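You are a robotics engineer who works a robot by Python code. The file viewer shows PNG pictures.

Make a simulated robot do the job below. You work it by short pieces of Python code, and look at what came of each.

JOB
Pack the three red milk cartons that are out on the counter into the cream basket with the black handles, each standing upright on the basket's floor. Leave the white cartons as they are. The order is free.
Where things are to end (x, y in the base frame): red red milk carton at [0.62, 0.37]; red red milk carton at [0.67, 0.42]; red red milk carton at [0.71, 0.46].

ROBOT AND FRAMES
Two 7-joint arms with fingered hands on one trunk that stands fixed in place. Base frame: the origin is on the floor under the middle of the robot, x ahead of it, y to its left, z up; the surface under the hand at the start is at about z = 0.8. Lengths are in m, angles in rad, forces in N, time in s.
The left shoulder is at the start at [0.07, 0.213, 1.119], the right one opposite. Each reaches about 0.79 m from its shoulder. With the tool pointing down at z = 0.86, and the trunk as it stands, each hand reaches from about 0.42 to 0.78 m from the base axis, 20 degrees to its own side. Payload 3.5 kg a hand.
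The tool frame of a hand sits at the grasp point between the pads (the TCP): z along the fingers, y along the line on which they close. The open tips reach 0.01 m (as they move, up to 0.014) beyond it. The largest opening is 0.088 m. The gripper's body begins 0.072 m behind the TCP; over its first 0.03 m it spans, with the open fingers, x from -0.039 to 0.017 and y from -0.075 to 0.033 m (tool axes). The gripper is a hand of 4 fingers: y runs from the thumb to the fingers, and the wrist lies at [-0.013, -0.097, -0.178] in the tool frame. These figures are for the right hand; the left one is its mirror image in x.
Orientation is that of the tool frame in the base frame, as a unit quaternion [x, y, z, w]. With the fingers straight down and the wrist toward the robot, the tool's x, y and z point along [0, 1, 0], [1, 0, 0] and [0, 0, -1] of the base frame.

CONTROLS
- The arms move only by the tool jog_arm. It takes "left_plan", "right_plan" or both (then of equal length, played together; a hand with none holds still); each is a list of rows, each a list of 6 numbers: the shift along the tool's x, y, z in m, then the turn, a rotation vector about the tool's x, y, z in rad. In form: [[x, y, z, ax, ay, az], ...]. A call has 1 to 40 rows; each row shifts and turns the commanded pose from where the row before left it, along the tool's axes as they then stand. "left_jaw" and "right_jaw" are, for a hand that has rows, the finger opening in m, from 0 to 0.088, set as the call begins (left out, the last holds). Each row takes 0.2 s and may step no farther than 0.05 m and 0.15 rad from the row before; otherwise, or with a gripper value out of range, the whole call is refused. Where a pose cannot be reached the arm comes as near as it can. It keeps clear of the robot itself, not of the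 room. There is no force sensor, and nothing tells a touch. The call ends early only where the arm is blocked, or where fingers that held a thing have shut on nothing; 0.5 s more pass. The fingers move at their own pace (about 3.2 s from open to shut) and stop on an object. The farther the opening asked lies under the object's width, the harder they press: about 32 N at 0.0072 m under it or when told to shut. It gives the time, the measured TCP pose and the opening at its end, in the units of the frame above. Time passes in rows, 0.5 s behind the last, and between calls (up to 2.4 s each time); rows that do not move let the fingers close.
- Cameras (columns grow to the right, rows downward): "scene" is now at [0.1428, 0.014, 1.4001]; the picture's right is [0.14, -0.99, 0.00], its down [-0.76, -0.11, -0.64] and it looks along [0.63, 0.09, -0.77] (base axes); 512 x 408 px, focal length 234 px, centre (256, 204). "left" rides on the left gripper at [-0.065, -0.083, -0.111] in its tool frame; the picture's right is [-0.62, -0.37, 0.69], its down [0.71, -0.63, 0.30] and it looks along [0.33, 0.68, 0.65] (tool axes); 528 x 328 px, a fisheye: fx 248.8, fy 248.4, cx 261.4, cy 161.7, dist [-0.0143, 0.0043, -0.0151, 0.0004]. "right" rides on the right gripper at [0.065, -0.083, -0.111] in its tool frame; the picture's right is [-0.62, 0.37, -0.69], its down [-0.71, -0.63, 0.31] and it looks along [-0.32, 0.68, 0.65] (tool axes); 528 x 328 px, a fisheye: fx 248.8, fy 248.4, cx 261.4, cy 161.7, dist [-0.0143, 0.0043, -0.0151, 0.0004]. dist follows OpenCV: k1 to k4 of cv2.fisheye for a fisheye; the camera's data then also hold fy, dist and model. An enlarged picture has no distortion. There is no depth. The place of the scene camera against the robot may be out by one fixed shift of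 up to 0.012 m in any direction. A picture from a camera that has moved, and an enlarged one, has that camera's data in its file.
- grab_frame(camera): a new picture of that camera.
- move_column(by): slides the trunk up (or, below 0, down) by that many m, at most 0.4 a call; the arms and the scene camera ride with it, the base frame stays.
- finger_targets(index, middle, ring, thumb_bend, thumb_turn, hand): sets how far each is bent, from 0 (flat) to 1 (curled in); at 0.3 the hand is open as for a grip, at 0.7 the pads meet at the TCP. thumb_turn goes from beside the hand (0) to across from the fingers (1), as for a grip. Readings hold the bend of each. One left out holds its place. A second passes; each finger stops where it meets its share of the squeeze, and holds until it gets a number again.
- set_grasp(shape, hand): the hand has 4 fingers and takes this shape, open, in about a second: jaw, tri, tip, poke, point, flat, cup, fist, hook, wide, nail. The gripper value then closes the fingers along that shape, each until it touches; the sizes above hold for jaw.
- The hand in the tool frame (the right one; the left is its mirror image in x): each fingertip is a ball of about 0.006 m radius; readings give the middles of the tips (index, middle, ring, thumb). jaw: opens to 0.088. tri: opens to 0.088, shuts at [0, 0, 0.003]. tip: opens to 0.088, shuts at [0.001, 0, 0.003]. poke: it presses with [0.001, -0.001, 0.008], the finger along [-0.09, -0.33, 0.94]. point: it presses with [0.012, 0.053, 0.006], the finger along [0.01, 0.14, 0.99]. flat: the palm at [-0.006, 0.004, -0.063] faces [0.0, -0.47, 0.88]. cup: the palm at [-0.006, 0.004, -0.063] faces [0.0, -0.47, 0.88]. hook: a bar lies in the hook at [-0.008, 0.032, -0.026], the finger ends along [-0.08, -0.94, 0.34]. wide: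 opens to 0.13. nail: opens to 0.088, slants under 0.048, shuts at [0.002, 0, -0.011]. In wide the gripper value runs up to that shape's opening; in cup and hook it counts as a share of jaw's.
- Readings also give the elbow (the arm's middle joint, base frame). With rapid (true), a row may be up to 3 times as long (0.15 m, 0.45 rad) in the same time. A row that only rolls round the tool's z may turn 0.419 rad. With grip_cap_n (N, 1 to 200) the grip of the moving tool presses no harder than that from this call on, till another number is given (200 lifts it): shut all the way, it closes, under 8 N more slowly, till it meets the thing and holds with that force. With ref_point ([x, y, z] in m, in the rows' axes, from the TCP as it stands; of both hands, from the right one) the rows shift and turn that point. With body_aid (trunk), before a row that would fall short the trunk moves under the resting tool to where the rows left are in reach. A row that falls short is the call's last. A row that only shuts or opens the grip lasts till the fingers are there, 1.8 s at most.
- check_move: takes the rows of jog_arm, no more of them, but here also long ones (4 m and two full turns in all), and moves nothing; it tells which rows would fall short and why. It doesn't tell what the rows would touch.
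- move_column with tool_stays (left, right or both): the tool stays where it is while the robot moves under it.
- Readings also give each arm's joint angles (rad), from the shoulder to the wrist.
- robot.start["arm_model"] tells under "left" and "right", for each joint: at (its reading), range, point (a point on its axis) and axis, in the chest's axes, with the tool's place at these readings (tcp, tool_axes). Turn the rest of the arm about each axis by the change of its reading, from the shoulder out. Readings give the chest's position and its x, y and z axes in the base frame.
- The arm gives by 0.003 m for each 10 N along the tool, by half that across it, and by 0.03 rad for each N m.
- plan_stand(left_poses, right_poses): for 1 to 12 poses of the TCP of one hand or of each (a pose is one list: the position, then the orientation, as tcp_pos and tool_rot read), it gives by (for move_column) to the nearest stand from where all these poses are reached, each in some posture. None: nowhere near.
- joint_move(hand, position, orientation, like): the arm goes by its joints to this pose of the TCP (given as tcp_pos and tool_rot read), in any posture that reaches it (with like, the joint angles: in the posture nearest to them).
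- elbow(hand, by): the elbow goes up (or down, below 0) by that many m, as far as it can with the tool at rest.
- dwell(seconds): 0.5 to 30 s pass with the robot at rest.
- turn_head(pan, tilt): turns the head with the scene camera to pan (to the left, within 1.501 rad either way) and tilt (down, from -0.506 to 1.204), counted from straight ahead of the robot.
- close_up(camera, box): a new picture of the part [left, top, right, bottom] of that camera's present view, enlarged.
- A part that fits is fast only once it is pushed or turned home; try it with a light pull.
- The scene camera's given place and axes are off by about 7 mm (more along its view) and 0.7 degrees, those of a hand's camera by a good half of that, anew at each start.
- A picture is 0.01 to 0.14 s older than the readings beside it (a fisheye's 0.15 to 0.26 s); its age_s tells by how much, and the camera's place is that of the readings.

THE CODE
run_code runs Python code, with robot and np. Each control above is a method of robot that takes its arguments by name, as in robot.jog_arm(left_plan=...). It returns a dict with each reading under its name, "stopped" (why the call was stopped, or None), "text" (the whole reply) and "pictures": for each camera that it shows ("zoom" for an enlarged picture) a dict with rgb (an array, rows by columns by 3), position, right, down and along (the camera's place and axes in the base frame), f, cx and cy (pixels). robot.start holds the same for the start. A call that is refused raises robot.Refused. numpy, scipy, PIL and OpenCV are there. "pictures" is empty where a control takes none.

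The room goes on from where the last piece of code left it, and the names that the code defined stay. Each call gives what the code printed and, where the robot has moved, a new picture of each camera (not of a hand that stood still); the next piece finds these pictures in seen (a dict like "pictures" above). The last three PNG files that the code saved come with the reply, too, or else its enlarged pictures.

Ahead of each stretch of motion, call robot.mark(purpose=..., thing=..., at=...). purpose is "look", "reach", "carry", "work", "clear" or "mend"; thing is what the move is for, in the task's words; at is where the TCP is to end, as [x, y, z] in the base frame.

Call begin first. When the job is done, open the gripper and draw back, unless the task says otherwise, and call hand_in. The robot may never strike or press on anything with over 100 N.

Request:
begin()

```text
The code runs in /workdir/runs/start0.
clock: 0.0
left_tcp_pos: [0.4203, 0.3738, 1.1976]
left_tool_rot: [0.707, 0.707, -0.001, 0.0]
left_grip_width: 0.0879
left_shape: jaw
left_bend: [0.3, 0.3, 0.3, 0.3, 0.97]
left_fingertips: [[-0.005, 0.0492, 0.0022], [0.009, 0.0506, 0.0029], [0.0232, 0.0501, -0.0001], [-0.0003, -0.0502, 0.0011]]
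left_joint angles: [2.965, -0.157, -1.03, 1.785, -1.016, -0.635, -0.035]
left_elbow: [0.1364, 0.1904, 1.4089]
right_tcp_pos: [0.5619, 0.0257, 1.1175]
right_tool_rot: [0.708, 0.707, -0.002, 0.0]
right_grip_width: 0.0875
right_shape: jaw
right_bend: [0.3, 0.3, 0.3, 0.3, 0.97]
right_fingertips: [[0.0053, 0.0498, 0.0016], [-0.0096, 0.0503, 0.0029], [-0.0228, 0.0503, 0.0], [-0.0003, -0.0497, 0.0003]]
right_joint angles: [2.492, -0.105, 0.962, 1.267, 1.026, -0.443, -0.161]
right_elbow: [0.2641, -0.1606, 1.3383]
trunk travel left (down, up): [-0.682, 0.158]
chest position: [0.003, 0.0006, 1.1179]
chest axes: [[1.0, 0.0004, -0.0026], [-0.0004, 1.0, -0.0011], [0.0026, 0.0011, 1.0]]
head pan, tilt: [0.14, 0.873]
at 0 s; pictures: scene, right, left
```

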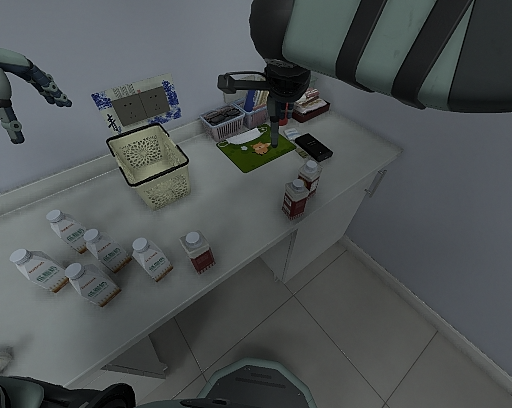

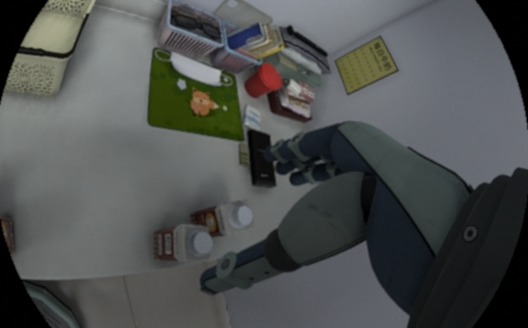

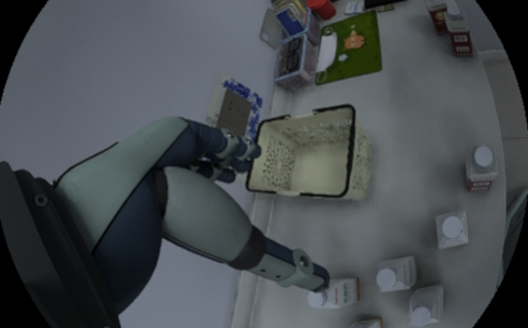

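```python
import json
print(robot.start.keys())
for k,v in robot.start['pictures'].items():
    print(k,{a:b for a,b in v.items() if a!='rgb'})
print(robot.start['arm_model'])
from PIL import Image
Z={}
for n,b in dict(basket=[95,115,205,220],r1=[160,215,235,285],r23=[265,150,340,225]).items():
    r=robot.close_up(camera='scene',box=b)
    Z[n]=r['pictures']['zoom']
    print(n,{a:b for a,b in Z[n].items() if a!='rgb'},Z[n]['rgb'].shape)
    Image.fromarray(Z[n]['rgb']).save(n+'.png')
```

```text
dict_keys(['stopped', 'text', 'clock', 'left_tcp_pos', 'left_tool_rot', 'left_grip_width', 'left_shape', 'left_bend', 'left_fingertips', 'left_joint angles', 'left_elbow', 'right_tcp_pos', 'right_tool_rot', 'right_grip_width', 'right_shape', 'right_bend', 'right_fingertips', 'right_joint angles', 'right_elbow', 'trunk travel left (down, up)', 'chest position', 'chest axes', 'head pan, tilt', 'pictures', 'arm_model'])
scene {'position': array([0.1428, 0.014 , 1.4001]), 'right': array([ 1.390e-01, -9.903e-01,  7.000e-04]), 'down': array([-0.7603, -0.1072, -0.6407]), 'along': array([ 0.6346,  0.0885, -0.7678]), 'f': 233.7, 'cx': 256.0, 'cy': 204.0, 'age_s': 0.042}
right {'position': array([0.4781, 0.091 , 1.2289]), 'right': array([ 0.3704, -0.619 ,  0.6925]), 'down': array([-0.6299, -0.7153, -0.3025]), 'along': array([ 0.6827, -0.3242, -0.6549]), 'f': 248.8, 'cx': 261.4, 'cy': 161.7, 'fy': 248.4, 'dist': array([-0.0143,  0.0043, -0.0151,  0.0004]), 'model': 'fisheye', 'age_s': 0.197}
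left {'position': array([0.3383, 0.3073, 1.3082]), 'right': array([-0.3677, -0.6207, -0.6925]), 'down': array([-0.6312,  0.7135, -0.3043]), 'along': array([ 0.683 ,  0.3252, -0.6541]), 'f': 248.8, 'cx': 261.4, 'cy': 161.7, 'fy': 248.4, 'dist': array([-0.0143,  0.0043, -0.0151,  0.0004]), 'model': 'fisheye', 'age_s': 0.237}
{'left': {'at': [2.96479, -0.15691, -1.02957, 1.78617, -1.01561, -0.636, -0.03526], 'range': [[-1.15192, 2.96706], [-0.40143, 2.56563], [-2.56563, 2.56563], [0.03491, 2.51327], [-1.46608, 1.46608], [-2.00713, 2.00713], [-3.00197, 3.00197]], 'point': [[0.0671, 0.1442, 0.0005], [0.0671, 0.2117, 0.0006], [0.0822, 0.1978, 0.0867], [0.1329, 0.1898, 0.2888], [0.2478, 0.3813, 0.2799], [0.3171, 0.3828, 0.2596], [0.3504, 0.3829, 0.2158]], 'axis': [[0.0, -1.0, -0.0011], [-0.9849, -0.0002, 0.1733], [-0.1711, 0.1572, -0.9726], [-0.8302, 0.5086, 0.2283], [0.2806, 0.0273, 0.9594], [0.0282, -0.9994, 0.0202], [-0.6052, -0.001, 0.7961]], 'slides': [False, False, False, False, False, False, False], 'tcp': [0.4148, 0.3704, 0.0822], 'tool_axes': [[-0.0002, 1.0, 0.0011], [1.0, 0.0002, 0.0043], [0.0043, 0.0011, -1.0]]}, 'right': {'at': [2.49233, -0.10385, 0.96098, 1.26763, 1.02625, -0.44279, -0.16074], 'range': [[-1.15192, 2.96706], [-0.40143, 2.56563], [-2.56563, 2.56563], [0.03491, 2.51327], [-1.46608, 1.46608], [-2.00713, 2.00713], [-3.00197, 3.00197]], 'point': [[0.0671, -0.1466, 0.0002], [0.0671, -0.2141, 0.0001], [0.1201, -0.205, 0.0704], [0.2556, -0.1601, 0.2225], [0.3941, 0.015, 0.2133], [0.458, 0.0101, 0.1798], [0.4913, 0.0102, 0.136]], 'axis': [[0.0, -1.0, -0.0011], [0.7981, 0.0006, -0.6025], [0.5993, 0.1029, 0.7939], [-0.69, 0.5692, 0.4471], [-0.4508, 0.1453, -0.8807], [-0.1269, -0.9871, -0.0979], [0.6052, 0.0011, -0.7961]], 'slides': [False, False, False, False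, False, False, False], 'tcp': [0.5557, 0.0229, 0.0024], 'tool_axes': [[-0.0005, 1.0, 0.001], [1.0, 0.0005, 0.0043], [0.0043, 0.0011, -1.0]]}}
basket {'position': array([0.1428, 0.014 , 1.4001]), 'right': array([ 1.390e-01, -9.903e-01,  7.000e-04]), 'down': array([-0.7603, -0.1072, -0.6407]), 'along': array([ 0.6346,  0.0885, -0.7678]), 'f': 908.2, 'cx': 667.9, 'cy': 345.8, 'age_s': 0.042} (408, 512, 3)
r1 {'position': array([0.1428, 0.014 , 1.4001]), 'right': array([ 1.390e-01, -9.903e-01,  7.000e-04]), 'down': array([-0.7603, -0.1072, -0.6407]), 'along': array([ 0.6346,  0.0885, -0.7678]), 'f': 1362.3, 'cx': 597.0, 'cy': -64.1, 'age_s': 0.042} (408, 512, 3)
r23 {'position': array([0.1428, 0.014 , 1.4001]), 'right': array([ 1.390e-01, -9.903e-01,  7.000e-04]), 'down': array([-0.7603, -0.1072, -0.6407]), 'along': array([ 0.6346,  0.0885, -0.7678]), 'f': 1271.5, 'cx': 3.0, 'cy': 293.8, 'age_s': 0.042} (408, 512, 3)
at 0 s; pictures: basket.png, r1.png, r23.png
```

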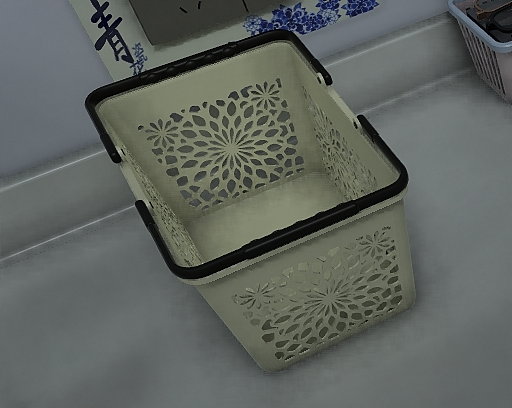

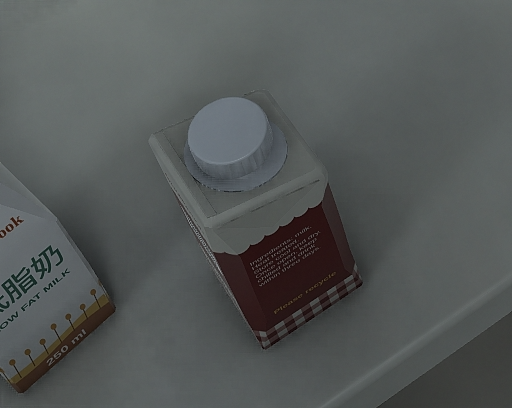

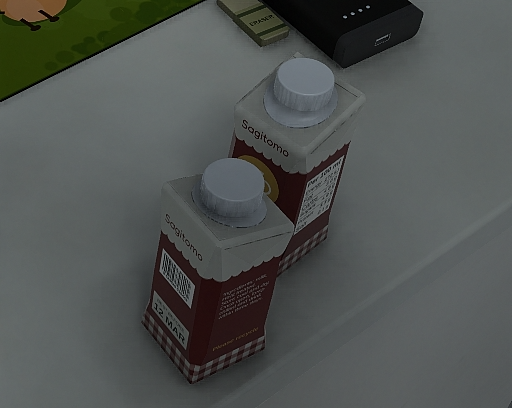

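```python
def cu(n,cam,b,gain=1.0):
    r=robot.close_up(camera=cam,box=b)
    Z[n]=r['pictures']['zoom']
    print(n,{a:b for a,b in Z[n].items() if a!='rgb'},Z[n]['rgb'].shape)
    im=Z[n]['rgb'].astype(float)
    im=np.clip(im*gain,0,255).astype(np.uint8)
    Image.fromarray(im).resize((im.shape[1]*2,im.shape[0]*2),Image.LANCZOS).save(n+'.png')
cu('Lb','left',[235,90,385,215],1.4)
cu('Lr1','left',[445,130,520,205],1.4)
cu('Rr23','right',[140,185,270,275],1.4)
```

```text
Lb {'position': array([0.3383, 0.3073, 1.3082]), 'right': array([-0.3677, -0.6207, -0.6925]), 'down': array([-0.6312,  0.7135, -0.3043]), 'along': array([ 0.683 ,  0.3252, -0.6541]), 'f': 784.4, 'cx': 86.0, 'cy': 298.2, 'age_s': 0.237} (528, 528, 3)
Lr1 {'position': array([0.3383, 0.3073, 1.3082]), 'right': array([-0.3677, -0.6207, -0.6925]), 'down': array([-0.6312,  0.7135, -0.3043]), 'along': array([ 0.683 ,  0.3252, -0.6541]), 'f': 536.9, 'cx': -495.3, 'cy': 240.0, 'age_s': 0.237} (528, 528, 3)
Rr23 {'position': array([0.4781, 0.091 , 1.2289]), 'right': array([ 0.3704, -0.619 ,  0.6925]), 'down': array([-0.6299, -0.7153, -0.3025]), 'along': array([ 0.6827, -0.3242, -0.6549]), 'f': 852.3, 'cx': 496.0, 'cy': -8.2, 'age_s': 0.197} (528, 528, 3)
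at 0 s; pictures: Lb.png, Lr1.png, Rr23.png
```

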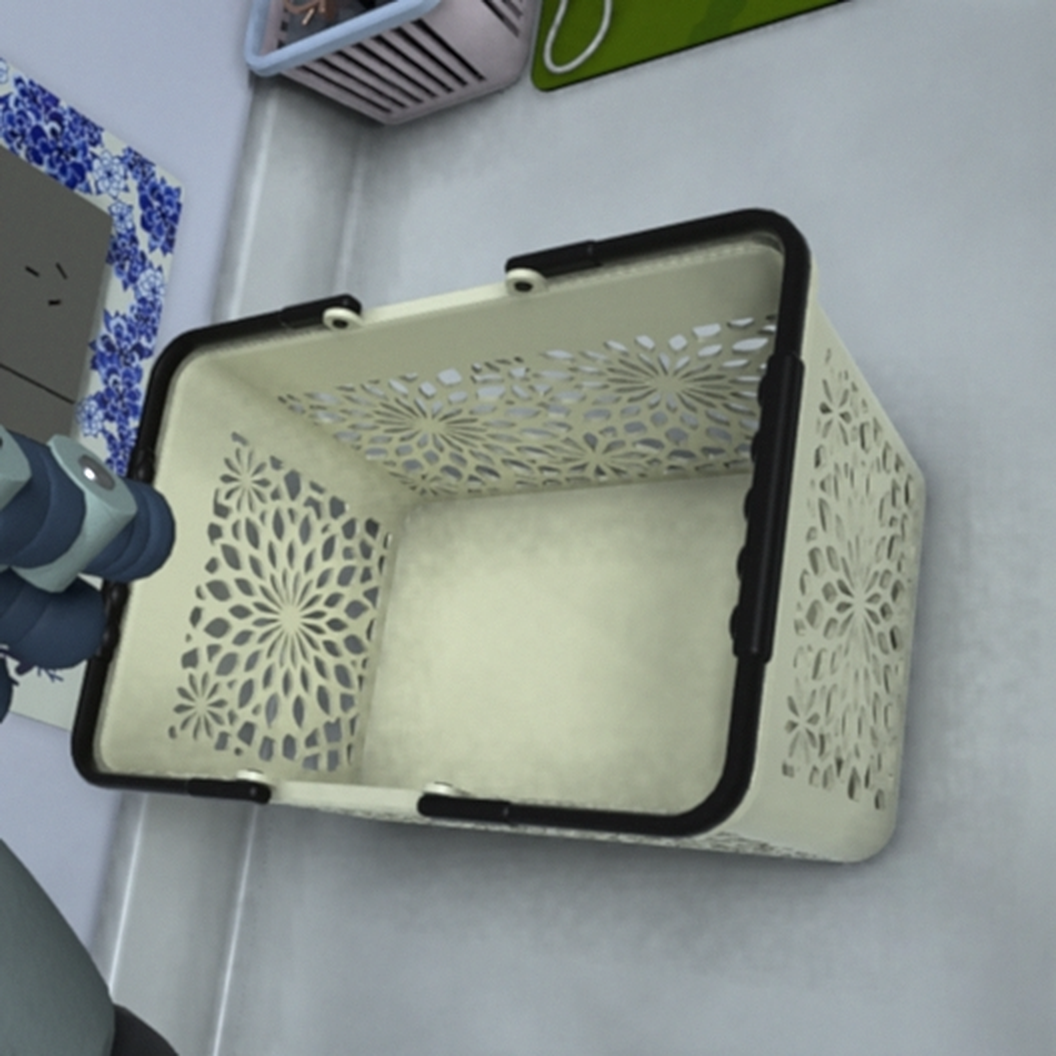

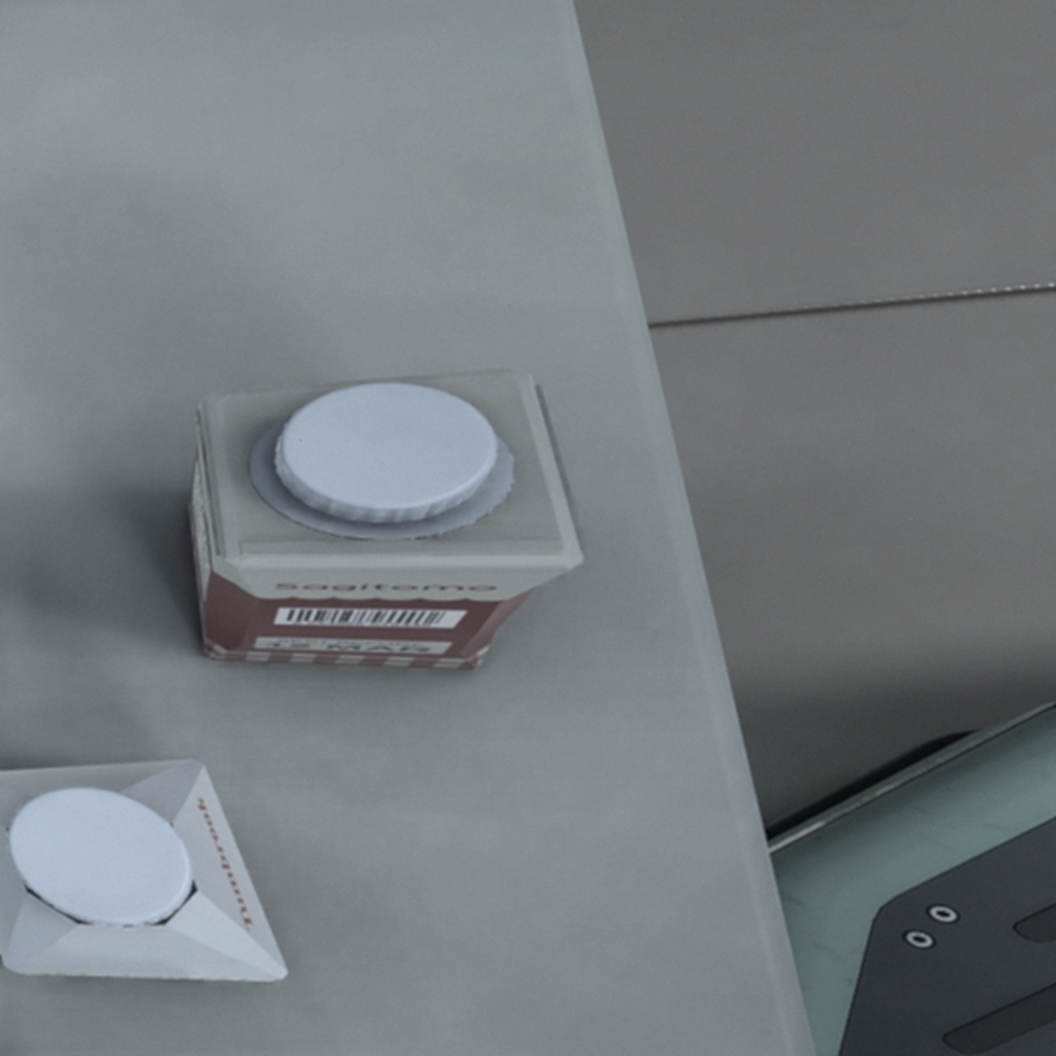

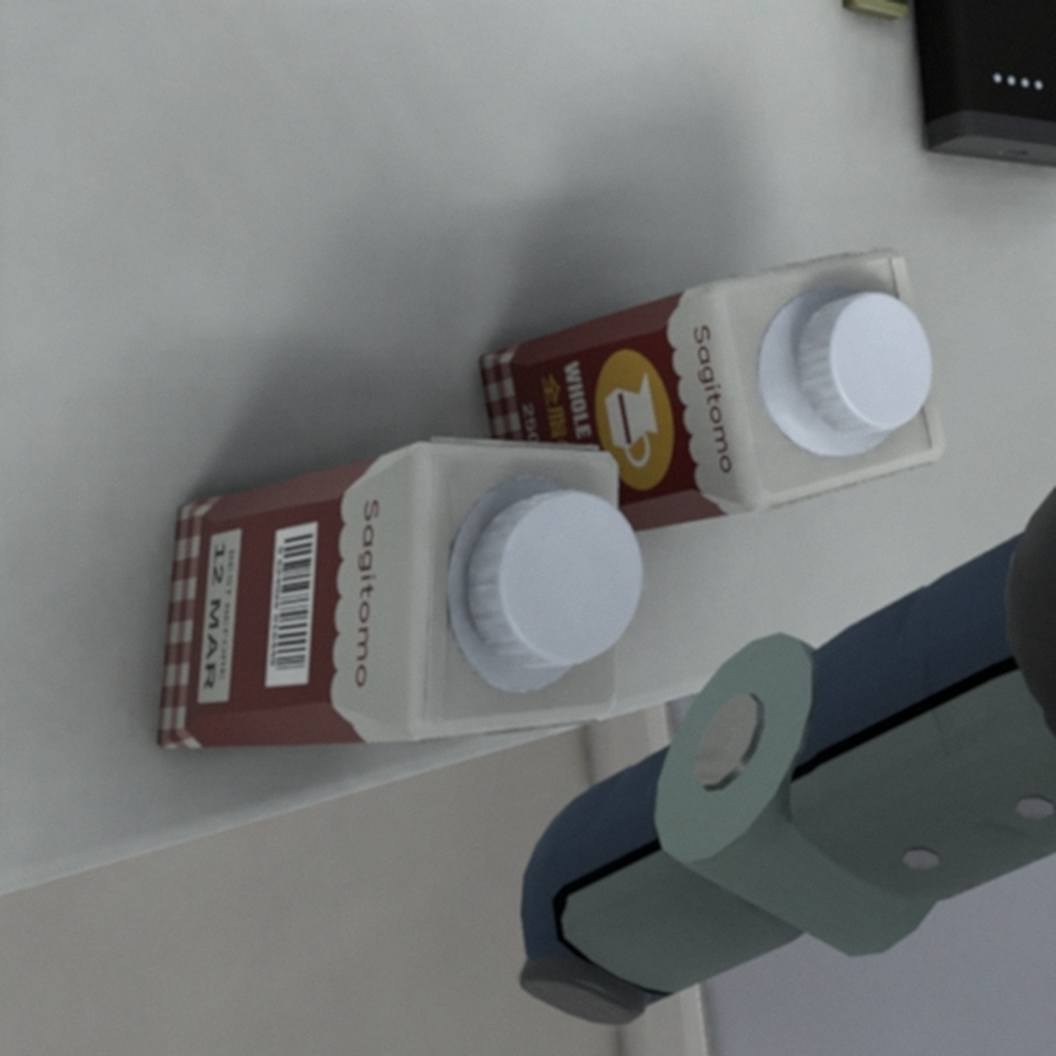

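```python
import cv2
from scipy.spatial.transform import Rotation as R, Slerp
np.set_printoptions(precision=4,suppress=True,linewidth=160)
def ray(p,u,v):
    if p.get('model')=='fisheye':
        K=np.array([[p['f'],0,p['cx']],[0,p['fy'],p['cy']],[0,0,1]])
        x,y=cv2.fisheye.undistortPoints(np.array([[[u,v]]],float),K,np.array(p['dist']))[0,0]
    else:
        x=(u-p['cx'])/p['f'];y=(v-p['cy'])/p['f']
    d=x*np.array(p['right'])+y*np.array(p['down'])+np.array(p['along'])
    return np.array(p['position']),d/np.linalg.norm(d)
def onz(p,u,v,z):
    o,d=ray(p,u,v);return o+d*(z-o[2])/d[2]
def tri(*obs):
    A=np.zeros((3,3));b=np.zeros(3);rs=[]
    for p,u,v in obs:
        o,d=ray(p,u,v);M=np.eye(3)-np.outer(d,d);A+=M;b+=M@o;rs.append((o,M))
    X=np.linalg.solve(A,b)
    return X,[round(float(np.linalg.norm(M@(X-o))),4) for o,M in rs]
def proj(p,X):
    X=np.atleast_2d(X)-p['position']
    c=np.stack([X@p['right'],X@p['down'],X@p['along']],1)
    if p.get('model')=='fisheye':
        r=np.hypot(c[:,0],c[:,1]);th=np.arctan2(r,c[:,2]);k=p['dist']
        td=th*(1+k[0]*th**2+k[1]*th**4+k[2]*th**6+k[3]*th**8)
        return np.stack([p['cx']+p['f']*td*c[:,0]/r,p['cy']+p['fy']*td*c[:,1]/r],1)
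    return np.stack([p['cx']+p['f']*c[:,0]/c[:,2],p['cy']+p['f']*c[:,1]/c[:,2]],1)
S0=robot.start['pictures']
print('cap1',tri((Z['r1'],227,130),(Z['Lr1'],389/2,445/2)))
print('cap2',tri((Z['r23'],232,180),(Z['Rr23'],571/2,577/2)))
print('cap3',tri((Z['r23'],305,76),(Z['Rr23'],880/2,361/2)))
print('c1 bottom',tri((Z['r1'],265,350),(Z['Lr1'],477/2,669/2)))
print('c2 bottom',tri((Z['r23'],191,384),(Z['Rr23'],160/2,746/2)),tri((Z['r23'],140,322),(Z['Rr23'],180/2,505/2)))
print('basket flower far',tri((Z['basket'],232,149),(Z['Lb'],291/2,619/2)))
print('basket flower near',tri((Z['basket'],329,298),(Z['Lb'],858/2,601/2)))
for n,a,b in [('farL',(90,99),(82,775)),('farR',(290,34),(178,342)),('nearR',(404,183),(790,226)),('nearL',(183,274),(720,815))]:
    print(n,tri((Z['basket'],*a),(Z['Lb'],b[0]/2,b[1]/2)))
cu('Lr23','left',[420,0,485,65],1.4)
cu('Rb','right',[0,0,110,110],1.4)
cu('white','scene',[0,195,185,320],1.6)
```

```text
cap1 (array([0.3935, 0.192 , 0.9553]), [0.0023, 0.0023])
cap2 (array([ 0.5862, -0.0323,  0.9639]), [0.0037, 0.0037])
cap3 (array([ 0.6607, -0.066 ,  0.9669]), [0.0061, 0.0061])
c1 bottom (array([0.3601, 0.1911, 0.8295]), [0.002, 0.002])
c2 bottom (array([ 0.5548, -0.0289,  0.8409]), [0.0024, 0.0024]) (array([0.5905, 0.001 , 0.8455]), [0.0018, 0.0018])
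basket flower far (array([0.7017, 0.4663, 0.9146]), [0.0046, 0.0046])
basket flower near (array([0.5628, 0.3298, 0.9007]), [0.003, 0.003])
farL (array([0.6445, 0.5173, 0.9994]), [0.0043, 0.0043])
farR (array([0.7654, 0.4175, 0.9853]), [0.0065, 0.0065])
nearR (array([0.6119, 0.2713, 0.9748]), [0.0047, 0.0047])
nearL (array([0.5022, 0.3788, 0.9822]), [0.0018, 0.0018])
Lr23 {'position': array([0.3383, 0.3073, 1.3082]), 'right': array([-0.3677, -0.6207, -0.6925]), 'down': array([-0.6312,  0.7135, -0.3043]), 'along': array([ 0.683 ,  0.3252, -0.6541]), 'f': 319.1, 'cx': -156.4, 'cy': 684.0, 'age_s': 0.237} (528, 528, 3)
Rb {'position': array([0.4781, 0.091 , 1.2289]), 'right': array([ 0.3704, -0.619 ,  0.6925]), 'down': array([-0.6299, -0.7153, -0.3025]), 'along': array([ 0.6827, -0.3242, -0.6549]), 'f': 277.9, 'cx': 595.8, 'cy': 595.8, 'age_s': 0.197} (528, 528, 3)
white {'position': array([0.1428, 0.014 , 1.4001]), 'right': array([ 0.139 , -0.9903,  0.0007]), 'down': array([-0.7603, -0.1072, -0.6407]), 'along': array([ 0.6346,  0.0885, -0.7678]), 'f': 646.9, 'cx': 708.5, 'cy': 55.9, 'age_s': 0.042} (408, 512, 3)
at 0 s; pictures: Lr23.png, Rb.png, white.png
```

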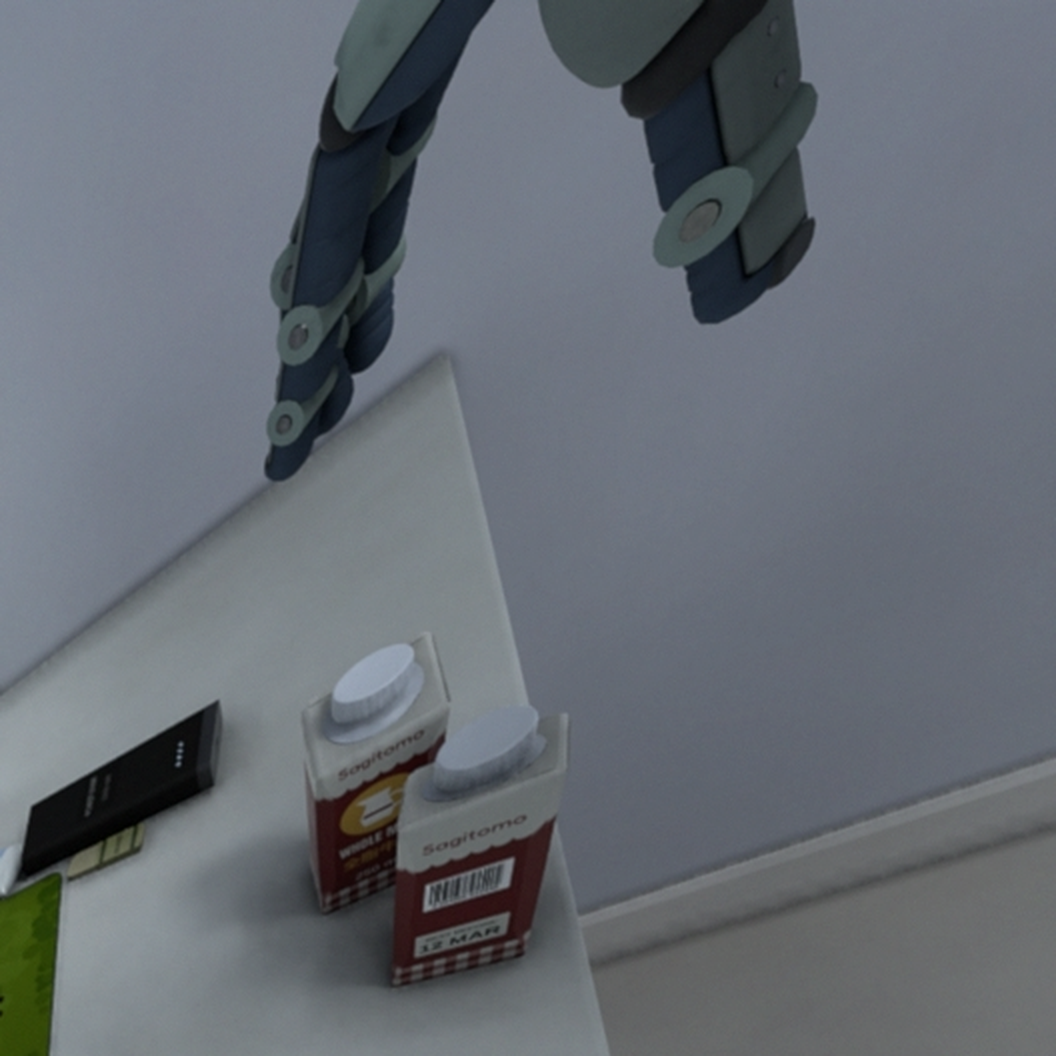

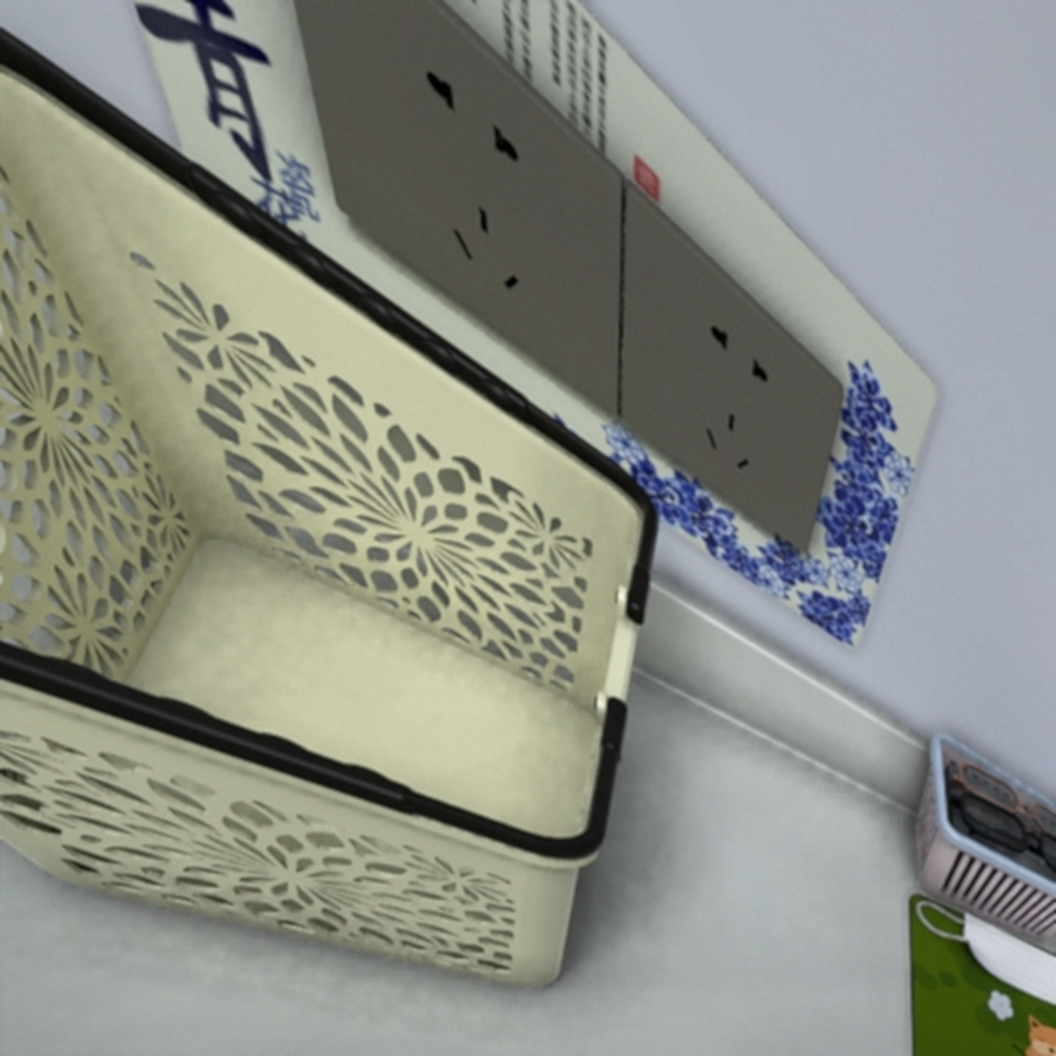

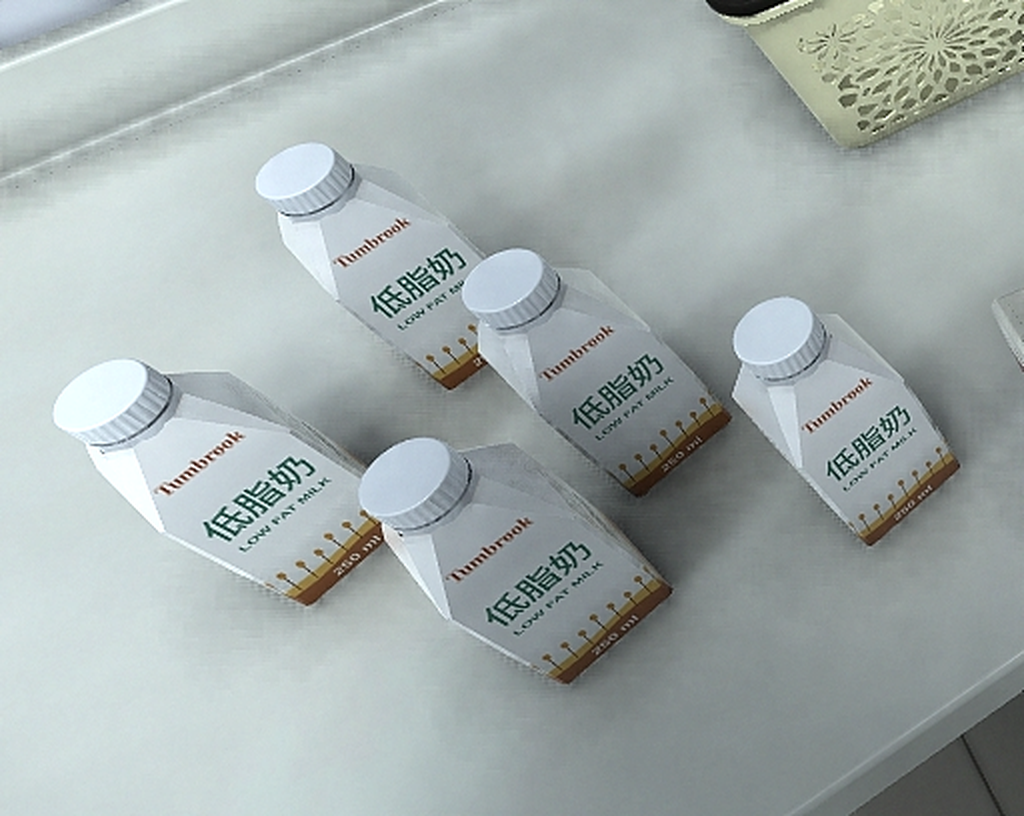

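```python
cu('Smat','scene',[205,95,340,180],1.6)
cu('Rmat','right',[135,35,295,195],1.4)
cu('Lmat','left',[305,0,405,90],1.4)
```

```text
Smat {'position': array([0.1428, 0.014 , 1.4001]), 'right': array([ 0.139 , -0.9903,  0.0007]), 'down': array([-0.7603, -0.1072, -0.6407]), 'along': array([ 0.6346,  0.0885, -0.7678]), 'f': 886.4, 'cx': 193.4, 'cy': 456.2, 'age_s': 0.042} (408, 512, 3)
Rmat {'position': array([0.4781, 0.091 , 1.2289]), 'right': array([ 0.3704, -0.619 ,  0.6925]), 'down': array([-0.6299, -0.7153, -0.3025]), 'along': array([ 0.6827, -0.3242, -0.6549]), 'f': 678.5, 'cx': 425.5, 'cy': 426.8, 'age_s': 0.197} (528, 528, 3)
Lmat {'position': array([0.3383, 0.3073, 1.3082]), 'right': array([-0.3677, -0.6207, -0.6925]), 'down': array([-0.6312,  0.7135, -0.3043]), 'along': array([ 0.683 ,  0.3252, -0.6541]), 'f': 842.7, 'cx': -154.0, 'cy': 775.0, 'age_s': 0.237} (528, 528, 3)
at 0 s; pictures: Smat.png, Rmat.png, Lmat.png
```

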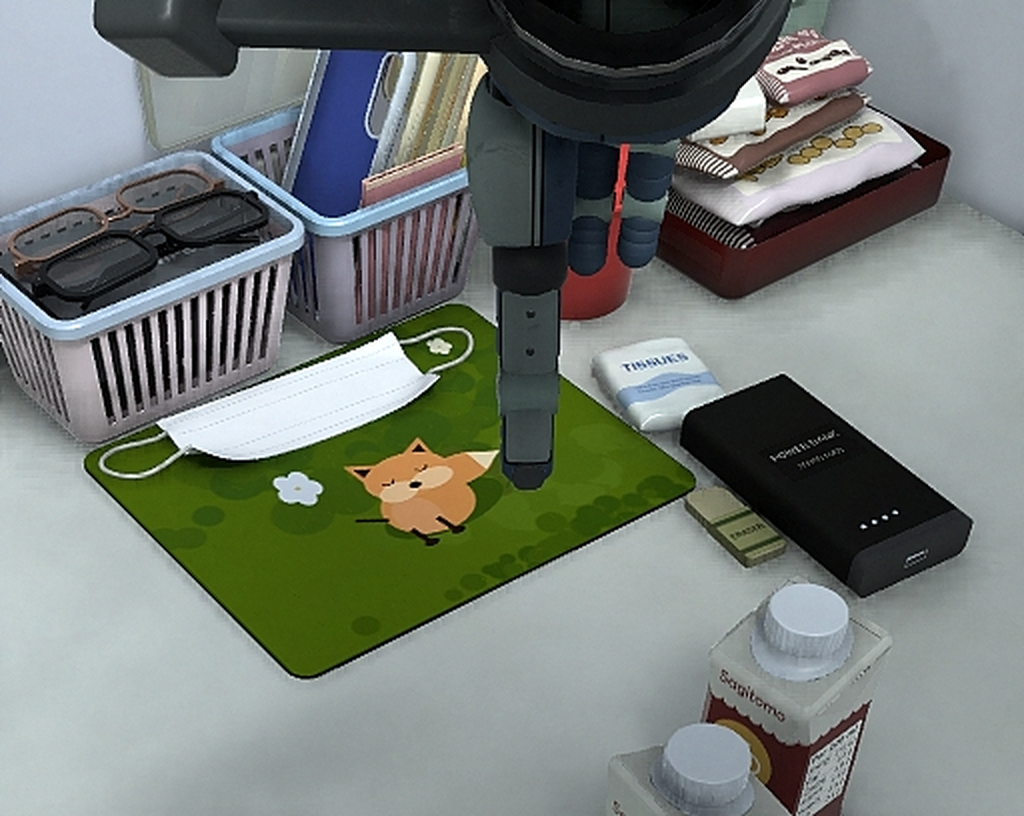

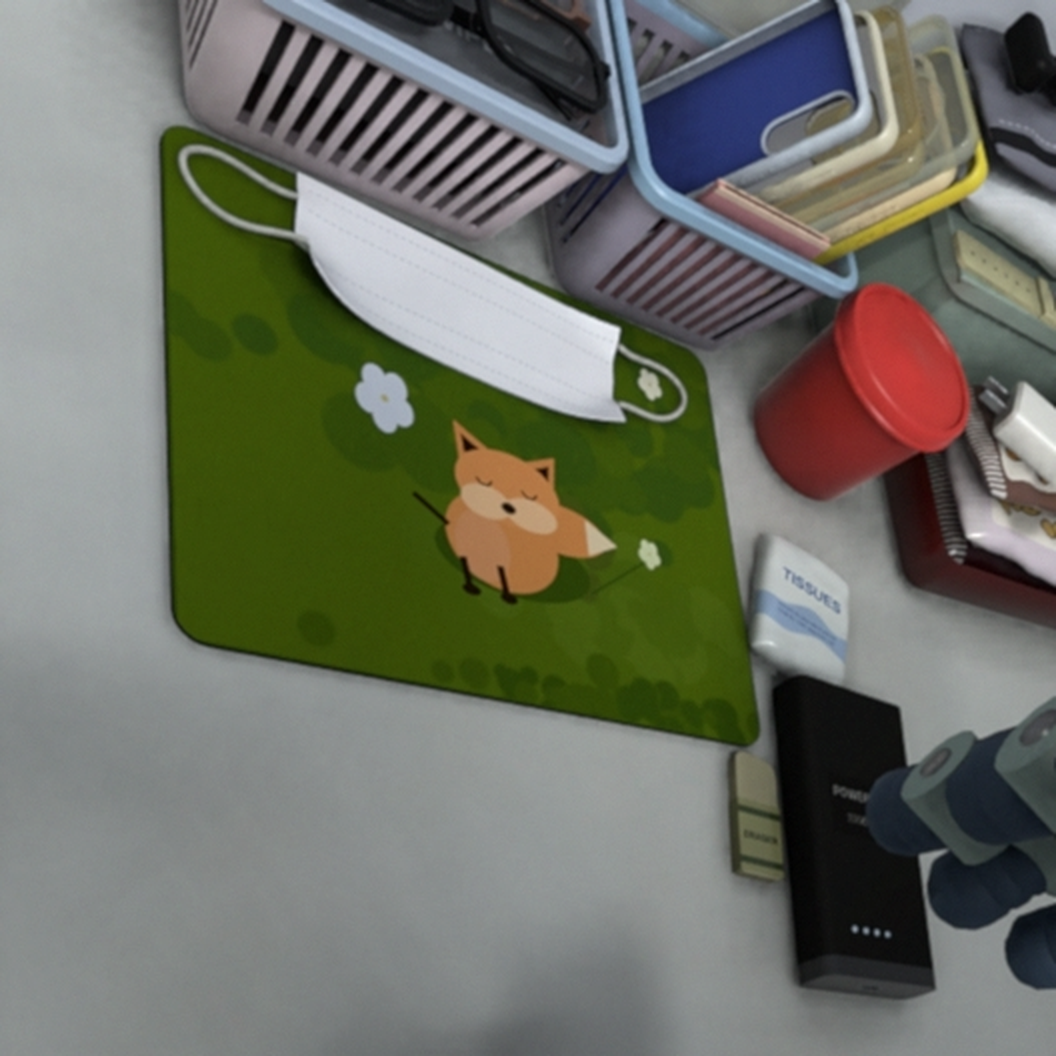

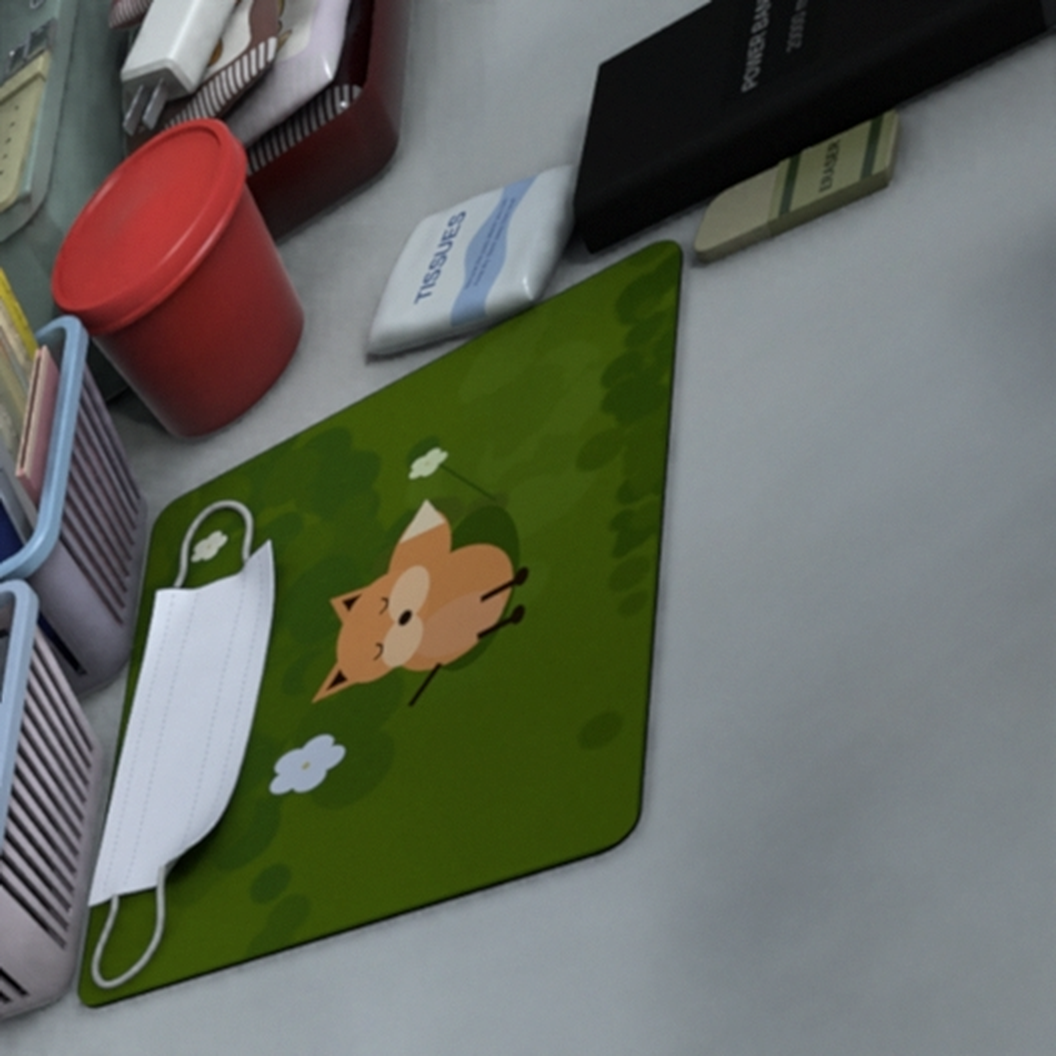

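```python
cu('Lwhite','left',[295,200,480,328],1.4)
cu('SLf','scene',[0,60,90,150],1.8)
cu('SRf','scene',[205,50,325,155],1.8)
```

```text
Lwhite {'position': array([0.3383, 0.3073, 1.3082]), 'right': array([-0.3677, -0.6207, -0.6925]), 'down': array([-0.6312,  0.7135, -0.3043]), 'along': array([ 0.683 ,  0.3252, -0.6541]), 'f': 263.0, 'cx': -36.2, 'cy': -36.2, 'age_s': 0.237} (528, 528, 3)
SLf {'position': array([0.1428, 0.014 , 1.4001]), 'right': array([ 0.139 , -0.9903,  0.0007]), 'down': array([-0.7603, -0.1072, -0.6407]), 'along': array([ 0.6346,  0.0885, -0.7678]), 'f': 1059.6, 'cx': 1160.5, 'cy': 652.8, 'age_s': 0.042} (408, 512, 3)
SRf {'position': array([0.1428, 0.014 , 1.4001]), 'right': array([ 0.139 , -0.9903,  0.0007]), 'down': array([-0.7603, -0.1072, -0.6407]), 'along': array([ 0.6346,  0.0885, -0.7678]), 'f': 908.2, 'cx': 221.0, 'cy': 598.4, 'age_s': 0.042} (408, 512, 3)
at 0 s; pictures: Lwhite.png, SLf.png, SRf.png
```

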